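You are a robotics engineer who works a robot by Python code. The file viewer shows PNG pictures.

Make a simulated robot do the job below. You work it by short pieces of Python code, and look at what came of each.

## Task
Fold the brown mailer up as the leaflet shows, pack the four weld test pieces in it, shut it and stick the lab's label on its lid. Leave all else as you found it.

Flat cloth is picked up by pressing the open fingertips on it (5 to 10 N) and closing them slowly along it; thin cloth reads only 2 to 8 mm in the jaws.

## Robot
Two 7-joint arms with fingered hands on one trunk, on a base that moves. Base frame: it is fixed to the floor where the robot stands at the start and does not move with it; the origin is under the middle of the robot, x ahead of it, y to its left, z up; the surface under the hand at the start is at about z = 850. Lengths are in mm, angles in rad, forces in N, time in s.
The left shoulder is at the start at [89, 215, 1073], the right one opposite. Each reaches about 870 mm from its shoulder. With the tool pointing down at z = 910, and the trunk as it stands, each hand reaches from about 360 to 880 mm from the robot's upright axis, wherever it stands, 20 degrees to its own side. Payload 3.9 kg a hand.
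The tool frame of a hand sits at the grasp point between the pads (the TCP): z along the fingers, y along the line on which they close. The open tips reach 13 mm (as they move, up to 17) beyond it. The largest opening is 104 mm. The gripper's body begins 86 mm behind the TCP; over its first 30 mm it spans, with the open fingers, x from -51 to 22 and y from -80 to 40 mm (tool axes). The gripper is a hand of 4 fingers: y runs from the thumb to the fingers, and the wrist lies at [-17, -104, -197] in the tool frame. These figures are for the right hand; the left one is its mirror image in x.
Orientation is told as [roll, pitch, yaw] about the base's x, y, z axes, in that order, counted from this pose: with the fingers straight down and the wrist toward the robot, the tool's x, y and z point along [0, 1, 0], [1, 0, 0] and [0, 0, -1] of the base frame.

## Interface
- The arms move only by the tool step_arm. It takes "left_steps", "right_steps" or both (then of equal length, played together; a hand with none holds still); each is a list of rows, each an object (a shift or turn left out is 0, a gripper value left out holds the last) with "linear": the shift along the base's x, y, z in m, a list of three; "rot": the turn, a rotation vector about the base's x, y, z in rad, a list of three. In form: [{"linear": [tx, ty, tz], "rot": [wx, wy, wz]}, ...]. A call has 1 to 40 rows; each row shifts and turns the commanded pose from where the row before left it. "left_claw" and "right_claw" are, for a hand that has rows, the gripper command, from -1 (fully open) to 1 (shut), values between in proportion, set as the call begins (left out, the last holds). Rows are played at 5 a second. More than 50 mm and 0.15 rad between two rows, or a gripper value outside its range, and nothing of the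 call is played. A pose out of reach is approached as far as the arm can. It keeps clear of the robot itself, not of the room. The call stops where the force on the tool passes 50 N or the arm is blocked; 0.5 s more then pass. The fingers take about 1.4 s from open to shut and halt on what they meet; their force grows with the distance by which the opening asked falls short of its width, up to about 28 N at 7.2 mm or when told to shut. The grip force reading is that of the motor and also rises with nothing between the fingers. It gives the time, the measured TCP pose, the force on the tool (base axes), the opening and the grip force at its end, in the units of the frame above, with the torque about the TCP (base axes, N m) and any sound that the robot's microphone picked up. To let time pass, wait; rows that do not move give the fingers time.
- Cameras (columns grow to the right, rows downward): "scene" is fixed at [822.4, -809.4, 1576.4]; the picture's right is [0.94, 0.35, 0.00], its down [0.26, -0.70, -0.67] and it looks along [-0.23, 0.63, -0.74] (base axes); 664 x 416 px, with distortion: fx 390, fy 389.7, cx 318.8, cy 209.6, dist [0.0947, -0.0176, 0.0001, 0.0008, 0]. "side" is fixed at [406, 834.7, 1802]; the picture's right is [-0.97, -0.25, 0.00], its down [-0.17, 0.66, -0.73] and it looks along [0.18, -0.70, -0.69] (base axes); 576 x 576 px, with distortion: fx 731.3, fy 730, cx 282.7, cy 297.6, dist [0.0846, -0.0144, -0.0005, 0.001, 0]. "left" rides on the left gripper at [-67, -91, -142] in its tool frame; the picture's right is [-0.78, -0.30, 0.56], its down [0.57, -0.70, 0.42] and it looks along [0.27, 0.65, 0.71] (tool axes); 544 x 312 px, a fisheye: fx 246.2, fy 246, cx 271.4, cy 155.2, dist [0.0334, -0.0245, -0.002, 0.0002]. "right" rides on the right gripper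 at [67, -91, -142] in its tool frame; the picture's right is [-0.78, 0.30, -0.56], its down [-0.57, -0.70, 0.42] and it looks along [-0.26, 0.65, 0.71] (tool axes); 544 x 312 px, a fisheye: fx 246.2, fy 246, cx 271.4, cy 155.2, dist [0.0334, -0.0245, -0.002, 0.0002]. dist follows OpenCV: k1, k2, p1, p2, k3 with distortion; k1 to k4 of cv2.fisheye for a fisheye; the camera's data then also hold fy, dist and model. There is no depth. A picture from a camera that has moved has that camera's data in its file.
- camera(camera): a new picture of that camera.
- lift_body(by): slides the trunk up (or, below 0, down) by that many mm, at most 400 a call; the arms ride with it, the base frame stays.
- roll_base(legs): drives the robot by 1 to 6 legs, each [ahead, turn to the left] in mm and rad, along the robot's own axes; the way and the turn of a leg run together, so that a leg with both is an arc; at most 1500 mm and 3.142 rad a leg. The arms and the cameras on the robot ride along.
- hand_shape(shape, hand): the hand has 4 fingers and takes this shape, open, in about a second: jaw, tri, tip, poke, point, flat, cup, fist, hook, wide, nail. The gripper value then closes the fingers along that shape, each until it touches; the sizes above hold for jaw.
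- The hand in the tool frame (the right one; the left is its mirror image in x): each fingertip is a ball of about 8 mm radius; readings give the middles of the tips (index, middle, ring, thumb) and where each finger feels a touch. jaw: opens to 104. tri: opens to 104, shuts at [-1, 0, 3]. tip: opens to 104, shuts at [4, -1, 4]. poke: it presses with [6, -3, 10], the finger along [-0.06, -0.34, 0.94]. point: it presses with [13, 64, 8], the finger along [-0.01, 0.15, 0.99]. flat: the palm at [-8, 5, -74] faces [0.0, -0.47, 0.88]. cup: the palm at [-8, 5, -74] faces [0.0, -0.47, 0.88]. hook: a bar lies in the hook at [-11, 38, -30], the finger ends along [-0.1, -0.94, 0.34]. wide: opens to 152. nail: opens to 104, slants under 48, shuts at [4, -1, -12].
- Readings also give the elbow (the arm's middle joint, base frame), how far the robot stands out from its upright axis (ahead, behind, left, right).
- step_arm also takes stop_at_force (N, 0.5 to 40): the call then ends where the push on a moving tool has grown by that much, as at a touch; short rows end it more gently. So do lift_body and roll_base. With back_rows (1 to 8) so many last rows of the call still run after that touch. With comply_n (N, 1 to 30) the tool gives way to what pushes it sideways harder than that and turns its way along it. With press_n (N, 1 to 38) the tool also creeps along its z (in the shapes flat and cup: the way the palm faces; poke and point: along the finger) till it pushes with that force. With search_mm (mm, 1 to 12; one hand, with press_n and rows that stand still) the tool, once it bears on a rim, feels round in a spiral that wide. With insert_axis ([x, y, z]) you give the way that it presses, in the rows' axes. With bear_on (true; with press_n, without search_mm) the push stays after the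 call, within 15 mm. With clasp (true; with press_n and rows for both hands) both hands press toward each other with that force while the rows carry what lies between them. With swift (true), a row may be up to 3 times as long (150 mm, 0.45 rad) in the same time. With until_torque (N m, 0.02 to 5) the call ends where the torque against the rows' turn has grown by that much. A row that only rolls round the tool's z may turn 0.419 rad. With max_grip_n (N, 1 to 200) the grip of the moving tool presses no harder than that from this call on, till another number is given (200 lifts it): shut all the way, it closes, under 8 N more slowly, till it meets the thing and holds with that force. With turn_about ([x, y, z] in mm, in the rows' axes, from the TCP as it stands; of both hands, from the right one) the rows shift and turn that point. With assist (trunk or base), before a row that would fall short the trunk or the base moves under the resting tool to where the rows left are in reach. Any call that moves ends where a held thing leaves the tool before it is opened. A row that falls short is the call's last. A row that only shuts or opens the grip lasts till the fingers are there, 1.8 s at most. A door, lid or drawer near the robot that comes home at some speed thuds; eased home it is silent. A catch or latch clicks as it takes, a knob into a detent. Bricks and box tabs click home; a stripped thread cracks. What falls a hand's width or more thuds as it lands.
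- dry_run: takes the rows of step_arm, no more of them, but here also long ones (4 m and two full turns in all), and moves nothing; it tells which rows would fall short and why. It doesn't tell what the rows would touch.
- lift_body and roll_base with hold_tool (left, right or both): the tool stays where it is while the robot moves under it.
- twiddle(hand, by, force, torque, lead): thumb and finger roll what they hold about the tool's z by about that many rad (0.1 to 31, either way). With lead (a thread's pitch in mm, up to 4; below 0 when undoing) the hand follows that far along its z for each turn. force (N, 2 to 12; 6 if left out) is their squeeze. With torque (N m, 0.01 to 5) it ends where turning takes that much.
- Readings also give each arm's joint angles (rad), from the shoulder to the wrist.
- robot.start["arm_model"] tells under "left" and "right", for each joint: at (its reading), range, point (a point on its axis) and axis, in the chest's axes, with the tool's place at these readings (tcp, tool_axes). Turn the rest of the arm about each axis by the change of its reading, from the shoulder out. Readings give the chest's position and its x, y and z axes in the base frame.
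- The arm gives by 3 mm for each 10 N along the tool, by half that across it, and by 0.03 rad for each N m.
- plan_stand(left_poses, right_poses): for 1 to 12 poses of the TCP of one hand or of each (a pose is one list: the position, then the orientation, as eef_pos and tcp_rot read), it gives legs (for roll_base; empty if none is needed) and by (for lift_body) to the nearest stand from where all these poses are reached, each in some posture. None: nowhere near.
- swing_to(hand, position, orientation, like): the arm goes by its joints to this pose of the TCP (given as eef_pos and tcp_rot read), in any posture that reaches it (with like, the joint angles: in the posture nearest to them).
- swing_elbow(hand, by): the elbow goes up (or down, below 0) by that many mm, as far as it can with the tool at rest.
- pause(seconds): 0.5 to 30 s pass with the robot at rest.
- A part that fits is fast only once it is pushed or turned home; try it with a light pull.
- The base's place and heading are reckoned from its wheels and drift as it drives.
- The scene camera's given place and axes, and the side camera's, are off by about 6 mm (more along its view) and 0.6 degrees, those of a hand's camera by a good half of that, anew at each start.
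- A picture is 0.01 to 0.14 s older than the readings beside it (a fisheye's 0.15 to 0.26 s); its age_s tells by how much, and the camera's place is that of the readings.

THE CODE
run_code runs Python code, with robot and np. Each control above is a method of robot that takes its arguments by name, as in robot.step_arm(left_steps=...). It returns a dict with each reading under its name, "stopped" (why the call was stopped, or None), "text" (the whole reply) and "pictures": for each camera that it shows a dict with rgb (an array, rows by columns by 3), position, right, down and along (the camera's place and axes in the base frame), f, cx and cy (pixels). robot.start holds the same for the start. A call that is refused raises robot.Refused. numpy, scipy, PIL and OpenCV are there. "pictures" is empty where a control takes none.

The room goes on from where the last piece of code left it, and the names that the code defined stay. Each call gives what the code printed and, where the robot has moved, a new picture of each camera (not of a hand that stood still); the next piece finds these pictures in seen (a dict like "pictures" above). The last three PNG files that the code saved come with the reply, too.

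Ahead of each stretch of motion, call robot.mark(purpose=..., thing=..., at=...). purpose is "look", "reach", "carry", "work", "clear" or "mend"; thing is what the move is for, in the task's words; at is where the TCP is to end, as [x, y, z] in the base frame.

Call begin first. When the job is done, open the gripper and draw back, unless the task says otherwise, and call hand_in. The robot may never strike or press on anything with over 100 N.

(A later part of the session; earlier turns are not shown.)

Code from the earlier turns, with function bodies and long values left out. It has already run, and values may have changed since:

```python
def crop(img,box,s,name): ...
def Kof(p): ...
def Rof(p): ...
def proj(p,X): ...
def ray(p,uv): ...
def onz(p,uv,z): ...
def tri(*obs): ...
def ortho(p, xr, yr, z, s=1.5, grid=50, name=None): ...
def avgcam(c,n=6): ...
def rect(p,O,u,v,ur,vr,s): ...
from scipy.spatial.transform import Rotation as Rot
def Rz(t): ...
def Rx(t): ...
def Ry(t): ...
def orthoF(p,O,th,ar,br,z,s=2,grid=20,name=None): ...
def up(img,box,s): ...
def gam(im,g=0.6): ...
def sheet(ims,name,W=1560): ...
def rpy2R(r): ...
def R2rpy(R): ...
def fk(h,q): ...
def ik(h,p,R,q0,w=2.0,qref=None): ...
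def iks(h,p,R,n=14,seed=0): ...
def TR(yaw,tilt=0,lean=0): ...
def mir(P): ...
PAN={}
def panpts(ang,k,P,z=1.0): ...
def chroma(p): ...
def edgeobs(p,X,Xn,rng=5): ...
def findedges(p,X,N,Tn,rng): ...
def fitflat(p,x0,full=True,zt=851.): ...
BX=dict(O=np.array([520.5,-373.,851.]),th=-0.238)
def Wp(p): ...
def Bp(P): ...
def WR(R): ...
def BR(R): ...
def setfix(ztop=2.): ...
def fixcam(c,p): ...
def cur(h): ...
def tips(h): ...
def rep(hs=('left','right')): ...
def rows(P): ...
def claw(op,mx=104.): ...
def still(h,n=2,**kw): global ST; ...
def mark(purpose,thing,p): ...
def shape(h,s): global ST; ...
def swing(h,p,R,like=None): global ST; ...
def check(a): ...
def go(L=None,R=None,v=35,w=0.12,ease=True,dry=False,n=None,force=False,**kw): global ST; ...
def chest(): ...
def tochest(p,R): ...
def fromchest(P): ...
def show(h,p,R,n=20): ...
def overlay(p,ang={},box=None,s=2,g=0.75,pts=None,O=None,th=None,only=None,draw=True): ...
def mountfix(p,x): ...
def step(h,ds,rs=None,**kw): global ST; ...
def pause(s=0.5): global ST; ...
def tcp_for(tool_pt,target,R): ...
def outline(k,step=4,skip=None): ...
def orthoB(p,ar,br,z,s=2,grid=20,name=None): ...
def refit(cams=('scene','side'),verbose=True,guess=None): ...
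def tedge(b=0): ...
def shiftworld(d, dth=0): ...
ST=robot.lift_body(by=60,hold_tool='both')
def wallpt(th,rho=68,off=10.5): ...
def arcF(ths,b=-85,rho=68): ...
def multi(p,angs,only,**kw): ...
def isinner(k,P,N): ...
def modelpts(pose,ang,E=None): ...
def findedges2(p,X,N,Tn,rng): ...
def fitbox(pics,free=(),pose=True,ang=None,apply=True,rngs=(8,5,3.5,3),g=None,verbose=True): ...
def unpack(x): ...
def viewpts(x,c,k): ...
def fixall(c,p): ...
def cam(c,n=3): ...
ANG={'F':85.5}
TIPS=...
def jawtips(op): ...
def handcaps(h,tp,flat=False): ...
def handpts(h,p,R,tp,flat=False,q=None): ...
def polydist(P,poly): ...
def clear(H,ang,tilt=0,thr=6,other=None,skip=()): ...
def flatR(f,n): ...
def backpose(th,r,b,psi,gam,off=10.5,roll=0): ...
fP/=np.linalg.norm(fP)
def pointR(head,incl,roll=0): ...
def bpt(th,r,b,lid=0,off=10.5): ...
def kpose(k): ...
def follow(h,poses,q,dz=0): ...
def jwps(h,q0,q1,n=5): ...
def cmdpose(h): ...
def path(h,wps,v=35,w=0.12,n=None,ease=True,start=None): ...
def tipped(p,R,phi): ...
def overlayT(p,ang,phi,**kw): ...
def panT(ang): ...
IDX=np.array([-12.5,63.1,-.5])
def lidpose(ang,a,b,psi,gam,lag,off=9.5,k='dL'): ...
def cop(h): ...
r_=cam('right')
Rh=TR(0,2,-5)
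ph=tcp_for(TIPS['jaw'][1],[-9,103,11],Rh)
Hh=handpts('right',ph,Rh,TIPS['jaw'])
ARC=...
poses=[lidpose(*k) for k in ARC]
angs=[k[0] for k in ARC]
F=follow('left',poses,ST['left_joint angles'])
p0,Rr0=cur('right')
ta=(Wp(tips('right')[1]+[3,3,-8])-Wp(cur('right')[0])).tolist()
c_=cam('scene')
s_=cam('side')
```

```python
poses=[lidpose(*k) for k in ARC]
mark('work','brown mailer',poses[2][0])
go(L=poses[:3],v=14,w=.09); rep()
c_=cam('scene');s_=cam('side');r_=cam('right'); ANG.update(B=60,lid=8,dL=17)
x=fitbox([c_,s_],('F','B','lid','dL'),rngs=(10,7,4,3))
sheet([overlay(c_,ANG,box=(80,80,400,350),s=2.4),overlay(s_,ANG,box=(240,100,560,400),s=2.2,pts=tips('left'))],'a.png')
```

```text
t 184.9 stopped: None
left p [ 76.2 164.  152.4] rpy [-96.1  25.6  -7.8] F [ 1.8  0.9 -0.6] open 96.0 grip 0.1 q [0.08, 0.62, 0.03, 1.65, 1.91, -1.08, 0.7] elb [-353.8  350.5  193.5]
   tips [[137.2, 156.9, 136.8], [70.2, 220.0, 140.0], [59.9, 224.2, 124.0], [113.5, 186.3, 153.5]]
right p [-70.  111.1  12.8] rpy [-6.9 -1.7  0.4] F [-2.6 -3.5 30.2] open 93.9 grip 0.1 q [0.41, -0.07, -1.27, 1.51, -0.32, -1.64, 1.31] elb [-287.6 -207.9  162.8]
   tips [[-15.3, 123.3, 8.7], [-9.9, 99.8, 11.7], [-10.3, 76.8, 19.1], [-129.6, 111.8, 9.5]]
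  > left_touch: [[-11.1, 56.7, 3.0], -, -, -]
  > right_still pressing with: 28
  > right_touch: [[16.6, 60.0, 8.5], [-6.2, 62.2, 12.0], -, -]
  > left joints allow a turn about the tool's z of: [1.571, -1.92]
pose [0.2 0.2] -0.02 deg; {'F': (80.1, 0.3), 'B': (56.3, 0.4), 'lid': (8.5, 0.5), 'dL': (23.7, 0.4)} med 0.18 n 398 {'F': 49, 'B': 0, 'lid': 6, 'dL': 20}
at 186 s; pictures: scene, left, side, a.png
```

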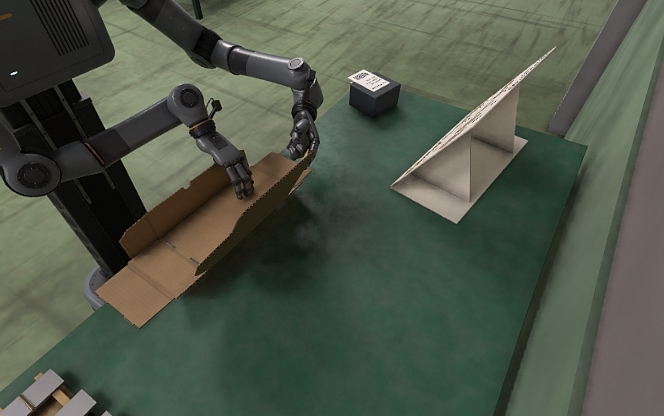

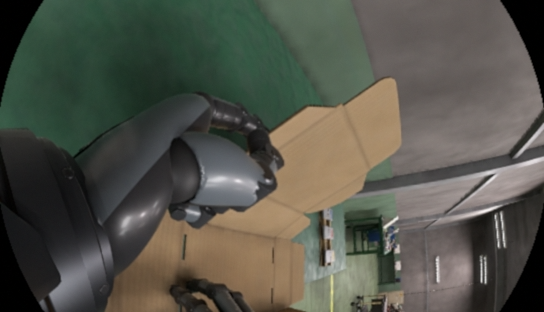

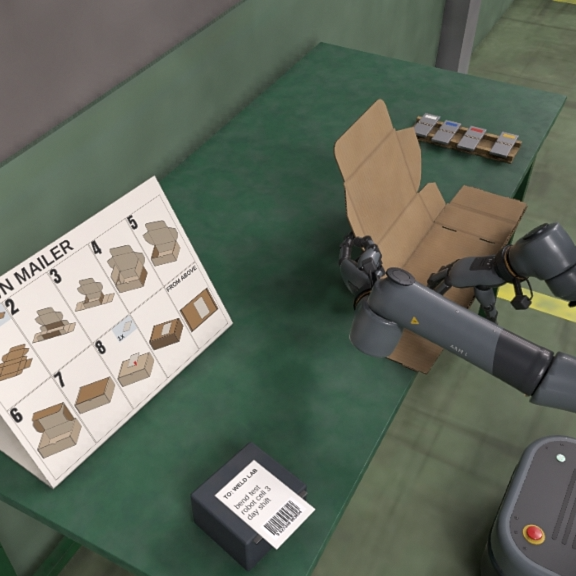

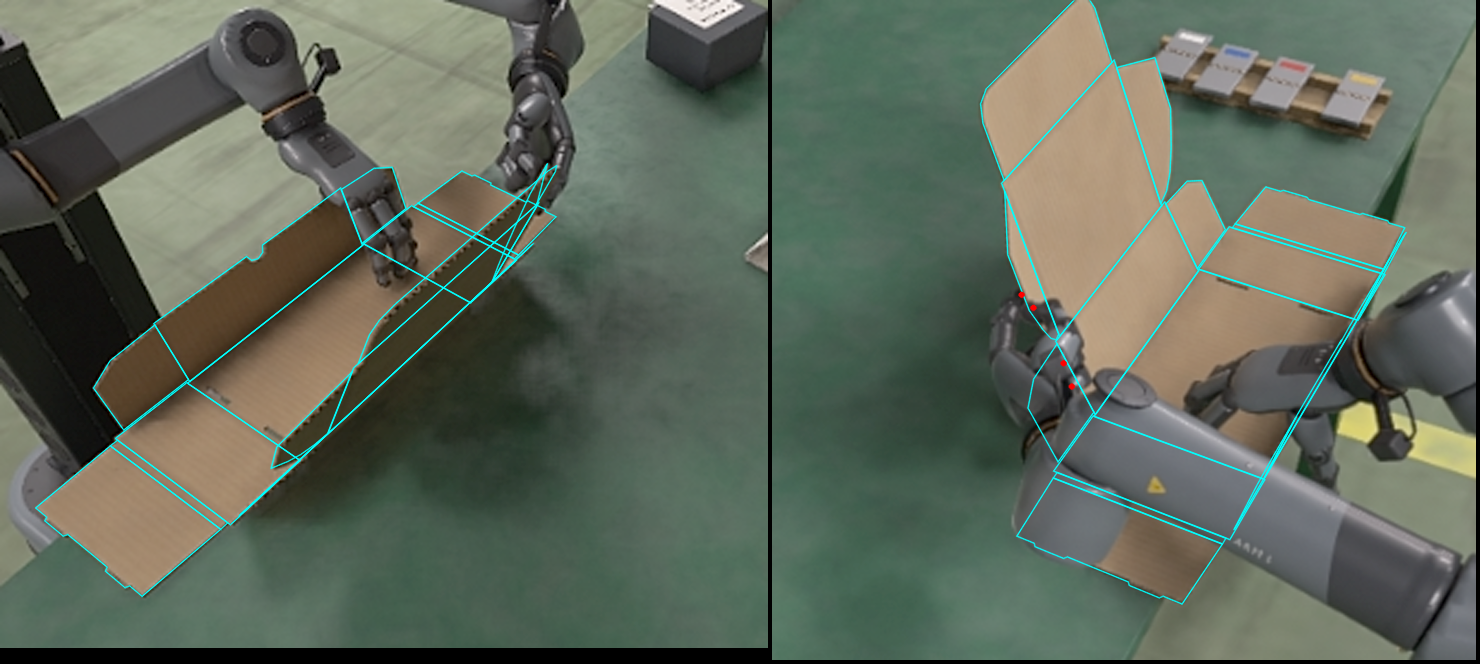

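```python
ARC2=[({'F':80,'B':t,'lid':l,'dL':d},a,b,psi,gam,lag) for t,l,d,a,b,psi,gam,lag in[(72,8.5,24,224,158,-2,4,6),(88,9,24,221,157,-6,5,11),(104,9,24,218,156,-11,6,16),(117,9,23,215,154,-14,6,20),(129,9,22,212,152,-16,6,24)]]
poses=[lidpose(*k) for k in ARC2]; angs=[k[0] for k in ARC2]
Hh=handpts('right',*cur('right'),TIPS['jaw'],q=fromchest(fk('right',ST['right_joint angles'])[2]))
F=follow('left',poses,ST['left_joint angles'])
for (p,R),a,(q,e,pts) in zip(poses,angs,F):
    print(round(a['B']),'tip',p+R@IDX,round(e,1),'wr',pts[5],clear(handpts('left',p,R,TIPS['point'],q=pts),a,other=Hh,thr=12),'| hold',clear(Hh,a,thr=12,skip=[(n,k) for n in('index','middle','ring') for k in('base','table','SL')]))
mark('work','brown mailer',poses[2][0])
go(L=poses[:3],v=14,w=.09); rep()
c_=cam('scene');s_=cam('side');r_=cam('right'); ANG.update(B=104,lid=9,dL=24)
x=fitbox([c_,s_],('F','B','lid','dL'),rngs=(10,7,4,3))
sheet([overlay(c_,ANG,box=(80,60,400,350),s=2.4),overlay(s_,ANG,box=(300,80,576,400),s=2.2,pts=tips('left'))],'a.png')
```

```text
72 tip [102.1 158.1 145.4] 0.0 wr [-50.5 367.3 163.2] {'index/dL': 0.4, 'thumb/dL': 8.0} | hold {}
88 tip [ 61.5 157.2 143.8] 0.0 wr [-97.4 362.4 143.1] {'index/dL': -0.0, 'thumb/dL': 5.8} | hold {}
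104 tip [ 24.2 156.3 131.5] 0.0 wr [-142.8  354.   112.6] {'index/dL': -0.4, 'thumb/dL': 3.0} | hold {}
117 tip [ -0.7 154.6 114.9] 0.0 wr [-170.   347.3   75.4] {'thumb/dL': -0.2, 'index/dL': -1.0, 'index1/dL': 11.5} | hold {}
129 tip [-19.5 152.8  95.5] 0.0 wr [-187.6  340.6   33.6] {'middle/eFL': 10.0, 'thumb/eFL': 5.7, 'thumb1/eFL': 1.9, 'thumb/dL': -2.7, 'index/dL': -1.7, 'index1/dL': 8.5} | hold {'palm/lid': 8.9, 'wrist/tuck': -1.8, 'cuff/tuck': 4.9, 'fore/tuck': 7.4, 'palm/dL': 3.2, 'index1/dL': 8.7}
t 188.8 stopped: None
left p [-36.6 158.2 113.9] rpy [-81.5  -7.2   0.1] F [0.8 1.2 0.4] open 96.0 grip 0.0 q [-0.34, 0.4, 0.18, 1.95, 1.92, -1.02, -0.05] elb [-484.1  299.   168.3]
   tips [[23.5, 156.3, 133.9], [-43.3, 215.4, 110.4], [-43.8, 222.8, 92.3], [-9.5, 180.5, 139.4]]
right p [-70.3 111.   12.8] rpy [-7.2 -1.7  0.5] F [-2.2 -2.5 28.4] open 94.2 grip 0.1 q [0.41, -0.07, -1.27, 1.51, -0.32, -1.64, 1.31] elb [-285.5 -204.9  163.1]
   tips [[-15.7, 122.6, 9.2], [-10.2, 99.8, 11.8], [-10.6, 76.9, 19.3], [-130.0, 111.6, 9.5]]
  > left_touch: [[-11.8, 56.6, 2.8], -, -, -]
  > right_still pressing with: 28
  > right_touch: [[16.1, 59.8, 8.8], [-7.3, 63.1, 12.0], -, -]
  > left joints allow a turn about the tool's z of: [2.618, -3.491]
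pose [ 0.1 -0.1] 0.09 deg; {'F': (78.2, 0.3), 'B': (99.6, 0.2), 'lid': (9.3, 0.3), 'dL': (30.9, 19.7)} med 0.21 n 405 {'F': 17, 'B': 36, 'lid': 41, 'dL': 17}
at 190 s; pictures: scene, left, side, a.png
```

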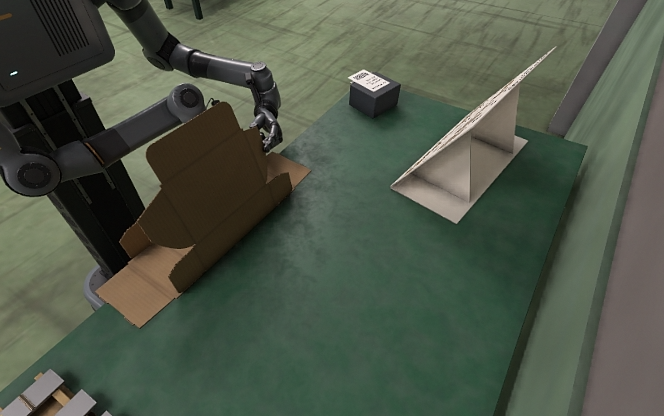

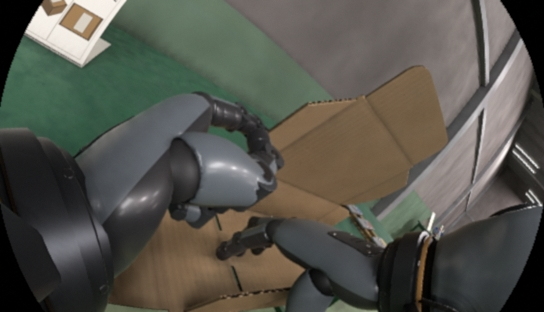

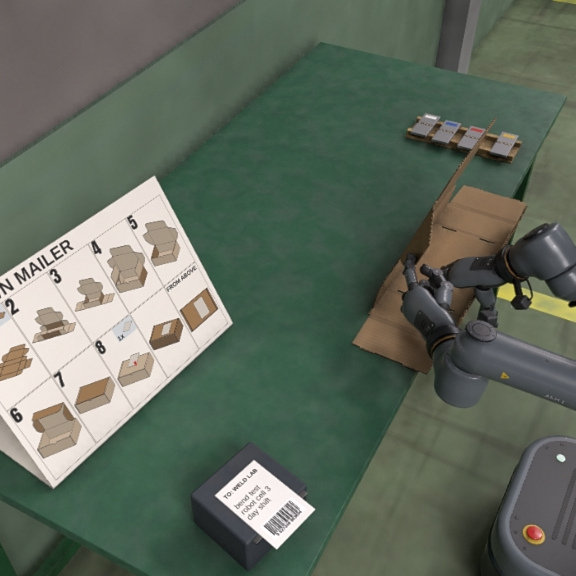

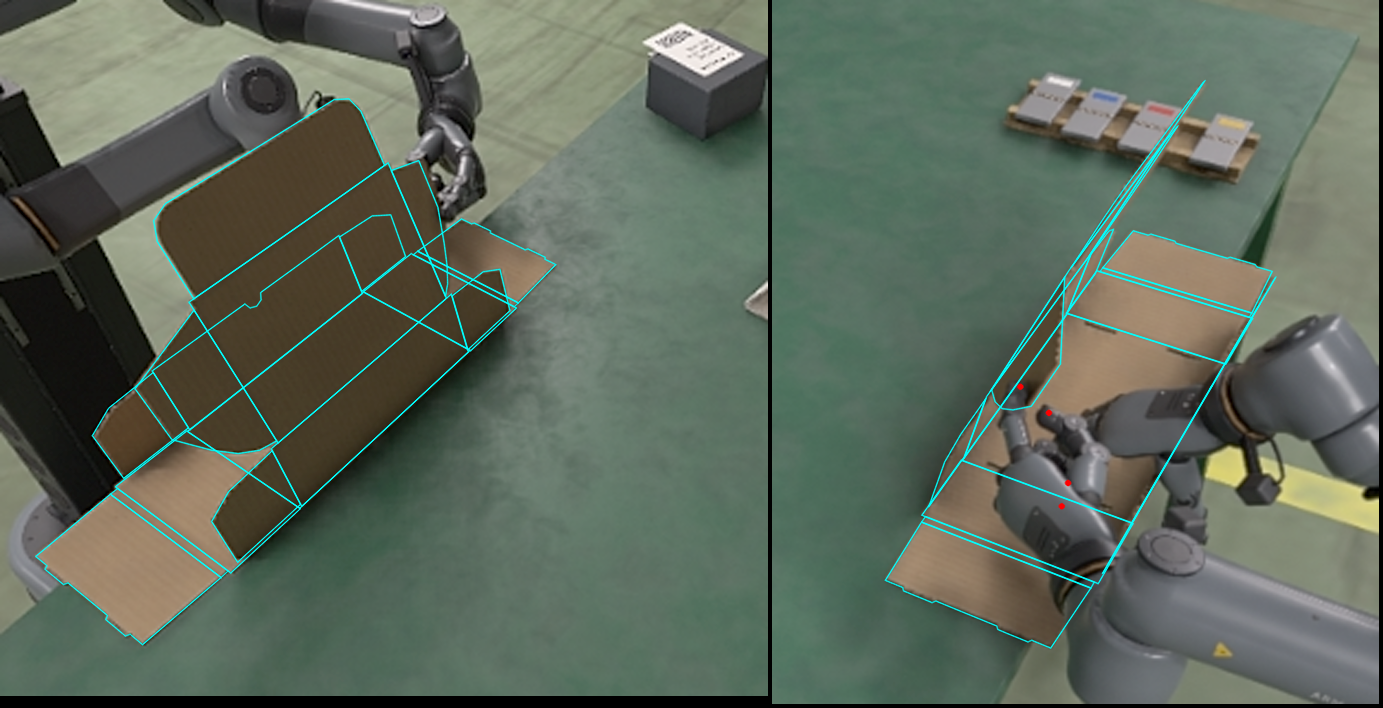

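```python
def mind(H,ang,skip=(),only=None,other=None):
    X,r,N=H; m=~np.isin(N,list(skip)); X,r=X[m],r[m]; d=[np.hypot(np.maximum(X[:,2],0),np.maximum(-41-X[:,0],0))-r]
    for k,(R,t) in panT(ang).items():
        if only and k not in only: continue
        L=(X-t)@R; d.append(np.hypot(polydist(L[:,:2],PAN[k][3]),L[:,2]-1)-1-r)
    if other is not None: d.append((np.linalg.norm(X[:,None]-other[0][::2],axis=2)-other[1][::2]).min(1)-r)
    return np.min(d,0)
def onpanel(ang,k,a,b,off=9.5):
    R,t=panT(ang)[k]; return R@np.array([a,b,-off])+t
def hir(R):
    f=R@fP; h=np.degrees(np.arctan2(f[1],f[0])); i=np.degrees(-np.arcsin(f[2])); Rr=pointR(h,i,0); return h,i,np.degrees(Rot.from_matrix(R@Rr.T).as_rotvec()@f)
print(hir(cur('left')[1]))
K2=[({'F':79,'B':101,'lid':9,'dL':30},'dL',216,166),({'F':79,'B':103,'lid':8,'dL':28},'dL',212,160),({'F':79,'B':107,'lid':6,'dL':22},'dL',198,140),({'F':79,'B':113,'lid':3,'dL':14},'dL',182,118),({'F':79,'B':120,'lid':1,'dL':12},'lid',160,100),({'F':79,'B':130,'lid':0,'dL':12},'B',144,97),({'F':79,'B':139,'lid':-4,'dL':12},'B',144,97)]
shL=fromchest(np.array([89,215,26.])); WRS=np.array([17,-104,-197.])
from scipy.optimize import minimize
guess=[(-88,10,45),(-95,10,5),(-105,14,-10),(-110,18,-15),(-112,22,-20),(-112,25,-20),(-112,28,-20)]; sol2=[]
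for (a,k,fa,fb),g in zip(K2,guess):
    c=onpanel(a,k,fa,fb)
    def cost(x):
        R=pointR(*x); p=tcp_for(IDX,c,R); H=handpts('left',p,R,TIPS['point'])
        d=mind(H,a,skip=('index',),only=('B','lid','dL','eBL','eFL'))
        return np.sum(np.maximum(9-d,0)**2)*.1+np.sum((np.array(x)-g)**2)*.01+max(np.linalg.norm(p+R@WRS-shL)-595,0)**2*.05
    x=minimize(cost,g,method='Nelder-Mead',options=dict(xatol=.5,fatol=.05)).x; R=pointR(*x); p=tcp_for(IDX,c,R); sol2.append((p,R))
    print(a['B'],c,x,'reach',np.linalg.norm(p+R@WRS-shL).round(),clear(handpts('left',p,R,TIPS['point']),a,other=Hh,thr=7),clear(Hh,a,thr=3,skip=[(n,k) for n in('index','middle','ring') for k in('base','table','SL')]))
for q,e,pts in follow('left',sol2,ST['left_joint angles']): print(np.round(q,2).tolist(),round(e,1),pts[3])
go(L=sol2,dry=True,v=14,w=.12)
```

```text
(np.float64(-80.29398343611103), np.float64(7.226042188281118), np.float64(98.41360906447734))
101 [ 22.6 163.7 128.8] [-88.  10.  45.] reach 404.0 {'index/dL': 0.5} {}
103 [ 24.9 159.  125.5] [-95.  10.   5.] reach 459.0 {'index/dL': 0.5} {}
107 [ 35.1 141.7 115. ] [-105.   14.  -10.] reach 511.0 {'index/dL': 0.5} {}
113 [ 41.3 120.3 101.1] [-110.   18.  -15.] reach 527.0 {'index/lid': 3.5, 'index/dL': 0.5} {}
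120 [ 43.7 100.   78.7] [-112.   22.  -20.] reach 538.0 {'index/B': 1.9, 'index/lid': 0.5, 'index/dL': 4.2} {}
130 [41.2 97.  59.5] [-112.   25.  -20.] reach 533.0 {'index/B': 0.5, 'index/lid': 4.8} {}
139 [32.4 97.  53.2] [-112.   28.  -20.] reach 520.0 {'index/B': 0.5, 'index/lid': 4.8} {'palm/lid': 0.3, 'wrist/tuck': -3.7, 'cuff/tuck': 2.0, 'palm/dL': -0.2}
[-0.26, 0.79, 0.12, 2.15, 1.68, -1.14, 1.24] 0.0 [-452.8  388.4  224. ]
[0.14, 0.94, -0.05, 1.91, 1.85, -1.51, 1.88] 0.0 [-345.2  412.5  259.1]
[0.45, 0.87, -0.26, 1.67, 1.84, -1.74, 2.02] 0.0 [-267.5  386.5  270.1]
[0.58, 0.81, -0.38, 1.59, 1.77, -1.8, 2.06] 0.0 [-235.1  364.8  273.5]
[0.64, 0.74, -0.48, 1.54, 1.7, -1.81, 2.13] 0.0 [-216.1  345.   272.1]
[0.63, 0.73, -0.52, 1.56, 1.64, -1.77, 2.14] 0.0 [-218.9  343.5  267.4]
[0.6, 0.75, -0.54, 1.63, 1.6, -1.76, 2.19] 0.0 [-225.6  348.3  265.1]
29 ['every row is in reach']
at 192 s; pictures: scene, side
```

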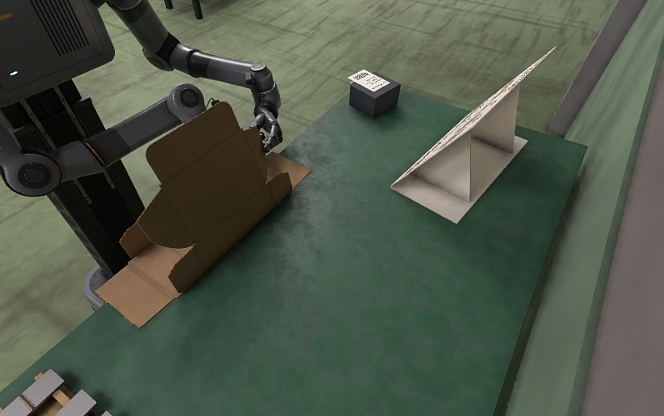

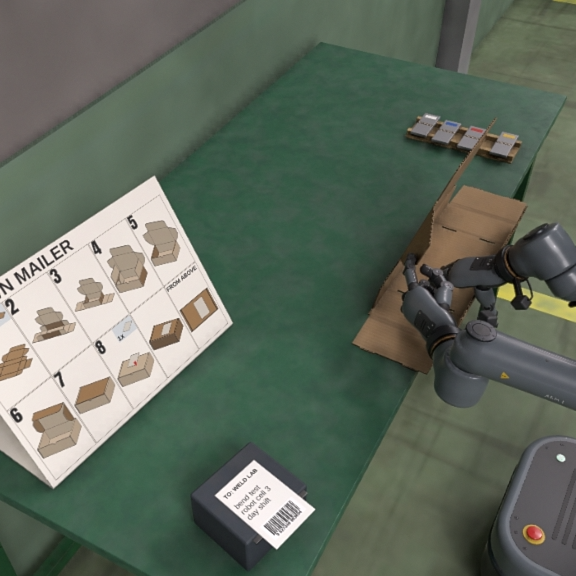

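```python
for i,(fa,fb) in enumerate([(216,159),(212,156)]):
    R=sol2[i][1]; sol2[i]=(tcp_for(IDX,onpanel(K2[i][0],'dL',fa,fb),R),R)
    print(sol2[i][0]+R@IDX,clear(handpts('left',*sol2[i],TIPS['point']),K2[i][0],other=Hh,thr=7))
mark('work','brown mailer',sol2[5][0])
go(L=sol2[:6],v=14,w=.12); rep()
c_=cam('scene');s_=cam('side');l_=cam('left'); ANG.update(B=128,lid=0,dL=12)
x=fitbox([c_,s_],('B','lid','dL'),rngs=(10,7,4,3))
sheet([overlay(c_,ANG,box=(80,60,400,350),s=2.4),overlay(s_,ANG,box=(300,80,576,400),s=2.2,pts=tips('left'))],'a.png')
```

```text
[ 25.9 157.6 130. ] {'index/dL': 0.5}
[ 26.6 155.5 126.2] {'index/dL': 0.5}
t 197.9 stopped: None
left p [ 44.5  75.9 117.7] rpy [ 47.   64.6 120.5] F [ 1.5 -0.3  3.3] open 96.0 grip 0.2 q [0.68, 0.79, -0.61, 1.55, 1.71, -1.71, 2.13] elb [-207.9  353.6  282.3]
   tips [[42.4, 93.8, 61.4], [53.7, 126.5, 143.8], [38.6, 133.9, 153.6], [63.0, 105.7, 92.1]]
right p [-70.2 111.2  12.7] rpy [-7.  -1.6  0.5] F [-2.8 -2.1 30. ] open 94.1 grip 0.0 q [0.41, -0.07, -1.27, 1.51, -0.32, -1.64, 1.31] elb [-288.5 -205.9  162.5]
   tips [[-15.6, 122.9, 9.1], [-10.1, 100.1, 11.6], [-10.4, 77.1, 19.0], [-129.9, 111.7, 9.5]]
  > left_touch: [[-7.5, 63.8, 8.3], -, -, -]
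  > right_still pressing with: 28
  > right_touch: [[16.4, 59.6, 8.7], [-7.3, 63.1, 11.2], -, -]
  > left joints allow a turn about the tool's z of: [3.316, -0.873]
pose [ 0.7 -0.1] -0.02 deg; {'B': (115.2, 0.7), 'lid': (18.0, 1.2), 'dL': (22.0, 0.7)} med 0.2 n 455 {'B': 61, 'lid': 17, 'dL': 21}
at 199 s; pictures: scene, left, side, a.png
```

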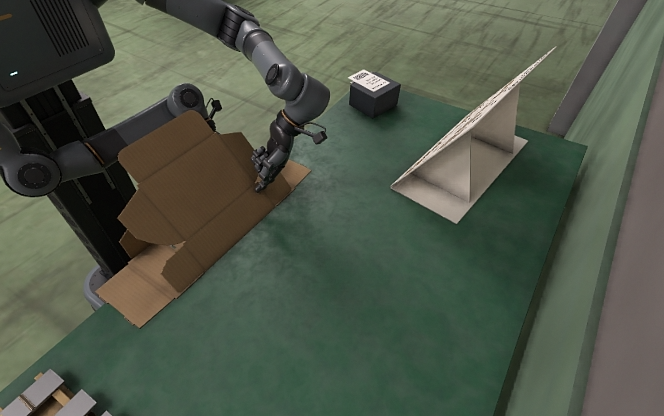

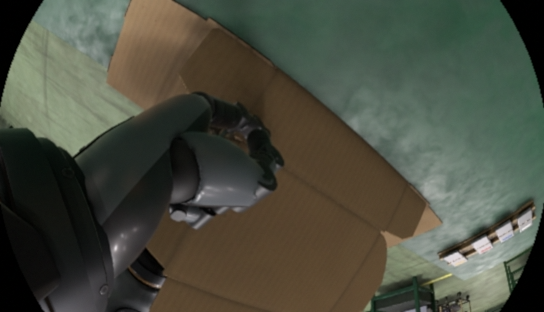

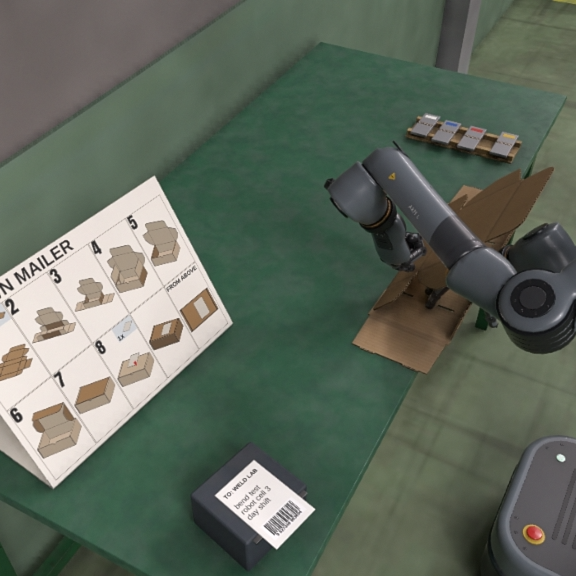

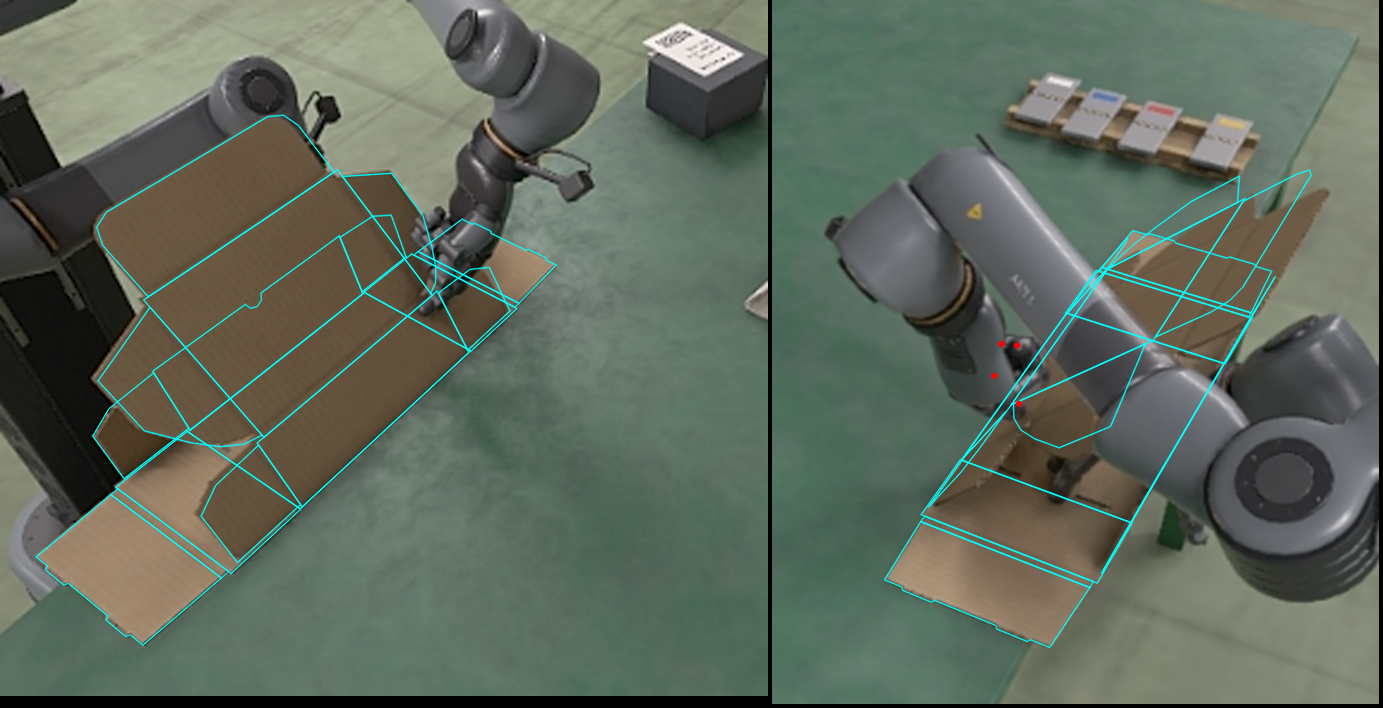

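```python
for g in((130,5),(127,8),(132,2)):
    ANG.update(B=g[0],lid=g[1],dL=15); x=fitbox([c_,s_,l_],('B','lid','dL'),pose=False,rngs=(5,4,3),apply=False)
ANG.update(B=130,lid=5,dL=15); x=fitbox([c_,s_,l_],('B','lid','dL'),pose=False,rngs=(5,4,3))
r_=cam('right')
sheet([overlay(s_,ANG,box=(330,140,576,400),s=3),overlay(l_,ANG,s=1.4),overlay(r_,ANG,s=1.4)],'a.png')
```

```text
pose [-0.3 -0.1] 0.0 deg; {'B': (129.6, 0.3), 'lid': (4.3, 0.4), 'dL': (9.8, 0.7)} med 0.2 n 558 {'B': 58, 'lid': 1, 'dL': 22}
pose [-0.3 -0.1] 0.0 deg; {'B': (129.6, 0.3), 'lid': (4.3, 0.4), 'dL': (9.8, 0.7)} med 0.2 n 558 {'B': 58, 'lid': 1, 'dL': 22}
pose [-0.3 -0.1] 0.0 deg; {'B': (129.6, 0.3), 'lid': (4.3, 0.4), 'dL': (9.8, 0.7)} med 0.2 n 558 {'B': 58, 'lid': 1, 'dL': 22}
pose [-0.3 -0.1] 0.0 deg; {'B': (129.6, 0.3), 'lid': (4.3, 0.4), 'dL': (9.8, 0.7)} med 0.2 n 558 {'B': 58, 'lid': 1, 'dL': 22}
at 201 s; pictures: a.png
```

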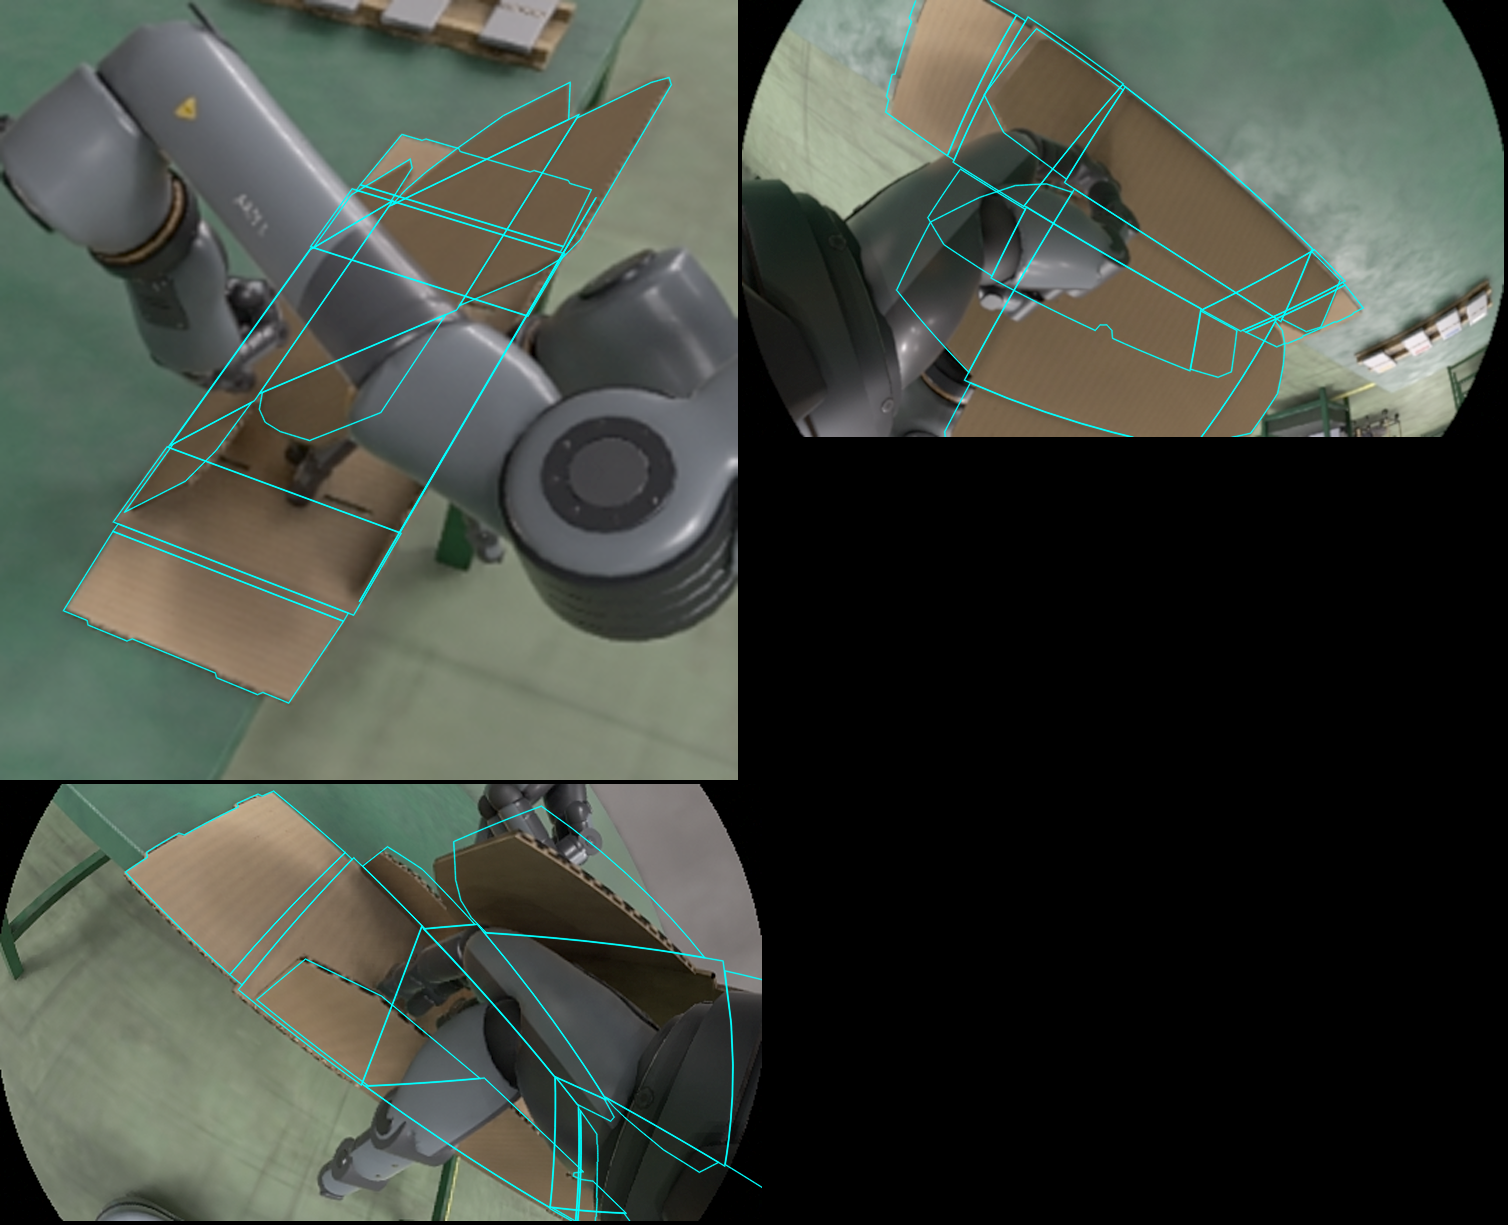

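```python
mark('work','brown mailer',sol2[6][0])
go(L=[sol2[6]],v=6); pause(1.0); rep(['left'])
def kb(B,b,h,i,r,fa=144):
    R=pointR(h,i,r); return tcp_for(IDX,onpanel({'B':B},'B',fa,b),R),R
back=[kb(122,97,-112,25,-20),kb(102,100,-114,22,-25),kb(80,108,-112,20,-25)]
for (p,R),B in zip(back,(122,102,90)): print(p+R@IDX,np.linalg.norm(p+R@WRS-shL).round(),clear(handpts('left',p,R,TIPS['point']),{'B':B,'lid':3,'dL':10,'F':80},thr=4))
mark('clear','brown mailer',back[-1][0])
go(L=back,v=14); pause(1.0); rep(['left'])
c_=cam('scene');s_=cam('side');l_=cam('left');r_=cam('right'); ANG.update(B=92,lid=2,dL=10)
x=fitbox([c_,s_,l_],('F','B','lid','dL'),rngs=(10,7,4,3))
sheet([overlay(c_,ANG,box=(80,60,400,350),s=2.4),overlay(s_,ANG,box=(300,80,576,400),s=2.2,pts=tips('left')),overlay(l_,ANG,s=1.4),overlay(r_,ANG,s=1.4)],'a.png')
```

```text
t 203.2 stopped: None
left p [ 35.   74.7 114.6] rpy [ 40.6  63.1 115.4] F [4.4 0.8 2.9] open 0.0 grip 0.1 q [0.65, 0.82, -0.62, 1.64, 1.67, -1.68, 2.19] elb [-219.6  363.9  280.8]
   tips [[34.2, 96.5, 55.2], [42.7, 124.2, 143.3], [27.1, 130.9, 153.0], [53.9, 105.9, 91.0]]
  > left_mean force: [4.99, -1.62, 2.72]
  > left_touch: [[-9.2, 69.8, 6.6], -, -, -]
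  > right_mean force: [-4.1, -1.69, 29.54]
  > right_still pressing with: 28
  > right_touch: [[15.8, 60.5, 9.6], [-6.6, 62.5, 12.3], -, -]
[49.6 97.  63.8] 540.0 {'index/B': 0.5}
[ 72.7 100.   69.2] 583.0 {'index/B': 0.5}
[ 98.6 108.   65.7] 610.0 {}
t 206.6 stopped: None
left p [106.5  89.6 126.3] rpy [ 62.9  63.1 137.1] F [ 0.8 -0.1 -0.1] open 96.0 grip 0.1 q [0.9, 0.63, -0.62, 1.04, 1.74, -1.84, 1.98] elb [-157.5  300.1  307.8]
   tips [[97.5, 106.9, 65.2], [116.2, 142.0, 148.5], [101.9, 149.3, 159.5], [120.7, 118.6, 97.3]]
  > left_mean force: [0.04, -0.06, -0.03]
  > right_mean force: [-3.08, -1.44, 29.19]
  > right_still pressing with: 28
  > right_touch: [[16.9, 60.3, 9.0], [-7.6, 63.2, 11.9], -, -]
pose [-0.9  0.3] 0.0 deg; {'F': (81.4, 0.7), 'B': (106.1, 0.2), 'lid': (-22.0, 0.7), 'dL': (10.0, 20.0)} med 0.23 n 242 {'F': 2, 'B': 24, 'lid': 1, 'dL': 0}
at 208 s; pictures: scene, left, side, a.png
```

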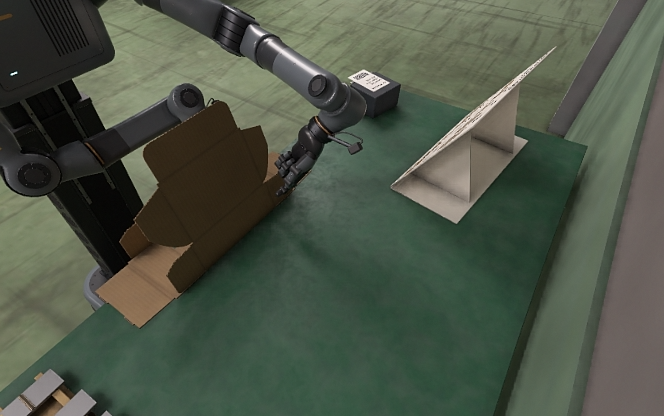

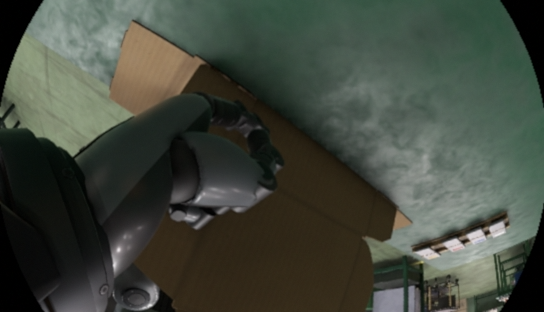

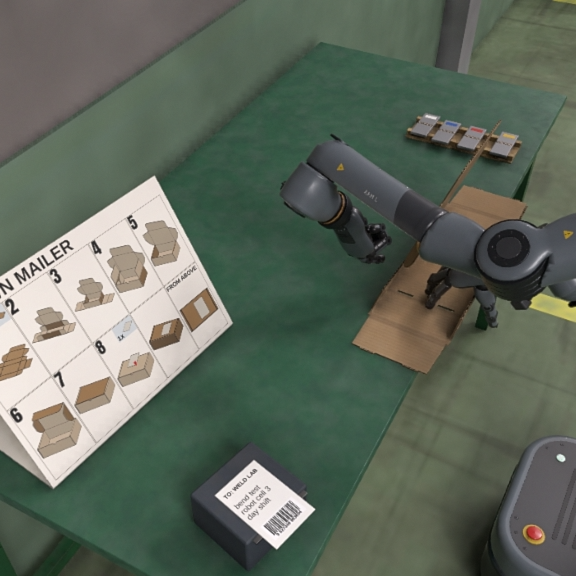

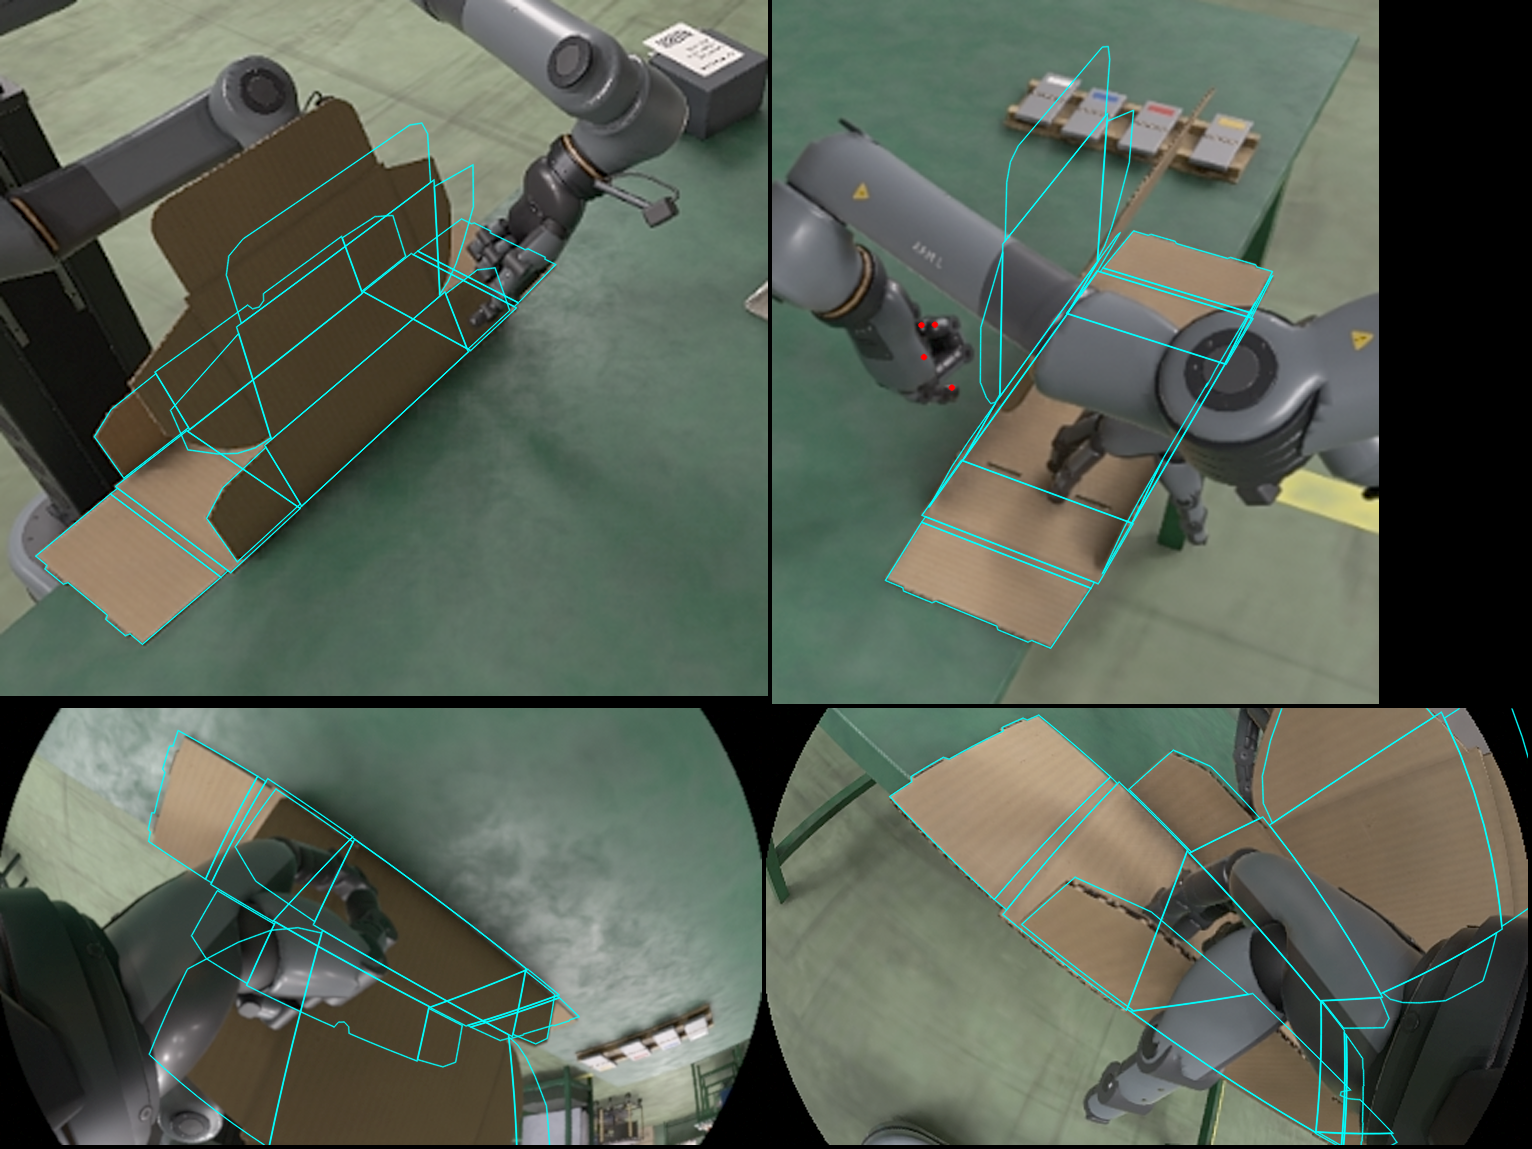

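```python
ANG.update(B=106,lid=3,dL=10,F=80); x=fitbox([c_,s_,l_],('B','lid','dL'),rngs=(6,4,3))
pause(15)
c_=cam('scene');s_=cam('side');l_=cam('left');r_=cam('right')
x=fitbox([c_,s_,l_],('B','lid','dL'),rngs=(6,4,3))
sheet([overlay(c_,ANG,box=(80,60,400,350),s=2.4),overlay(s_,ANG,box=(300,80,576,400),s=2.2)],'a.png')
```

```text
pose [0.1 0.2] 0.02 deg; {'B': (106.7, 0.2), 'lid': (1.7, 0.3), 'dL': (11.8, 1.0)} med 0.26 n 350 {'B': 25, 'lid': 39, 'dL': 22}
pose [0. 0.] 0.02 deg; {'B': (106.6, 0.2), 'lid': (1.9, 0.3), 'dL': (10.8, 0.8)} med 0.27 n 351 {'B': 25, 'lid': 42, 'dL': 19}
at 226 s; pictures: scene, side, a.png
```

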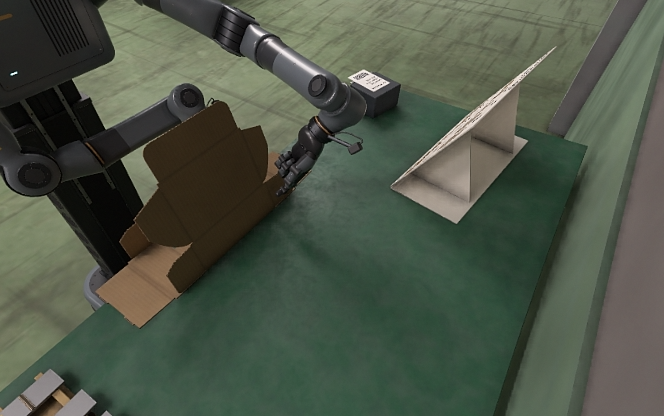

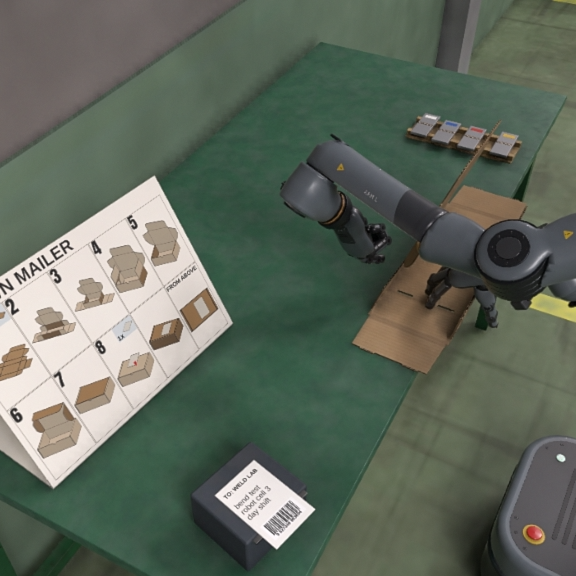

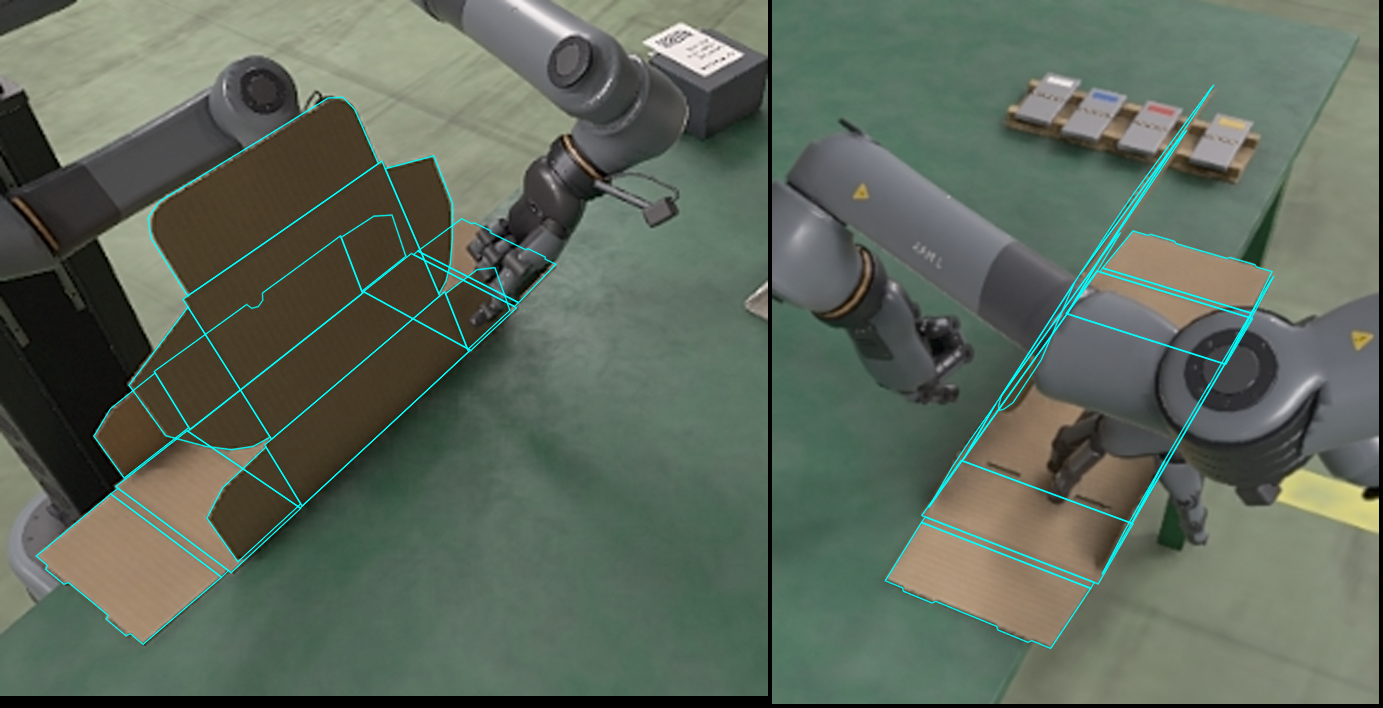

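```python
ANG.update(F=80)
def inner(B,lid,dL,fa,fb,h,i,r,gap=0):
    R=pointR(h,i,r); return tcp_for(IDX,onpanel({'B':B,'lid':lid,'dL':dL},'dL',fa,fb,off=-11.5-gap),R),R
def tipat(c,h,i,r): R=pointR(h,i,r); return tcp_for(IDX,c,R),R
W1=[tipat([100,170,85],-105,18,0),tipat([70,222,120],-90,14,50),tipat([8,205,140],-80,10,95),inner(107,2,11,225,140,-75,10,100,gap=10)]
W2=[inner(100,0,5,225,138,-75,10,100),inner(85,-4,-3,225,136,-72,10,95),inner(72,-6,-8,225,135,-70,10,90)]
Hh=handpts('right',*cur('right'),TIPS['jaw'],q=fromchest(fk('right',ST['right_joint angles'])[2]))
P=path('left',W1,v=25)
for p,R in P[::2]: print(p+R@IDX,clear(handpts('left',p,R,TIPS['point']),ANG,other=Hh,thr=8))
for (p,R),a in zip(W2,((100,0,5),(85,-4,-3),(72,-6,-8))): print(p+R@IDX,clear(handpts('left',p,R,TIPS['point']),dict(F=80,B=a[0],lid=a[1],dL=a[2]),other=Hh,thr=8))
go(L=W1+W2,dry=True,v=25)
```

```text
[ 97.7 106.4  65.1] {}
[ 99.  124.9  70.4] {}
[100.3 158.   81.3] {}
[ 99.3 179.1  87.6] {}
[ 94.6 197.7  94.5] {}
[ 86.7 212.6 103.4] {}
[ 76.4 221.1 113.7] {}
[ 63.9 221.8 124.4] {}
[ 44.4 219.5 130.9] {}
[ 23.5 214.7 134.6] {}
[  9.5 207.4 138.6] {}
[  7.3 185.5 137.2] {'index/dL': 5.4}
[  6.4 143.  134.3] {}
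[ 38. 137. 145.] {'index/dL': 0.5}
[ 85.3 136.5 149.8] {'index/dL': 0.5}
[123.  136.2 142.4] {'index/dL': 0.5}
31 ['every row is in reach']
at 228 s; pictures: scene, side
```

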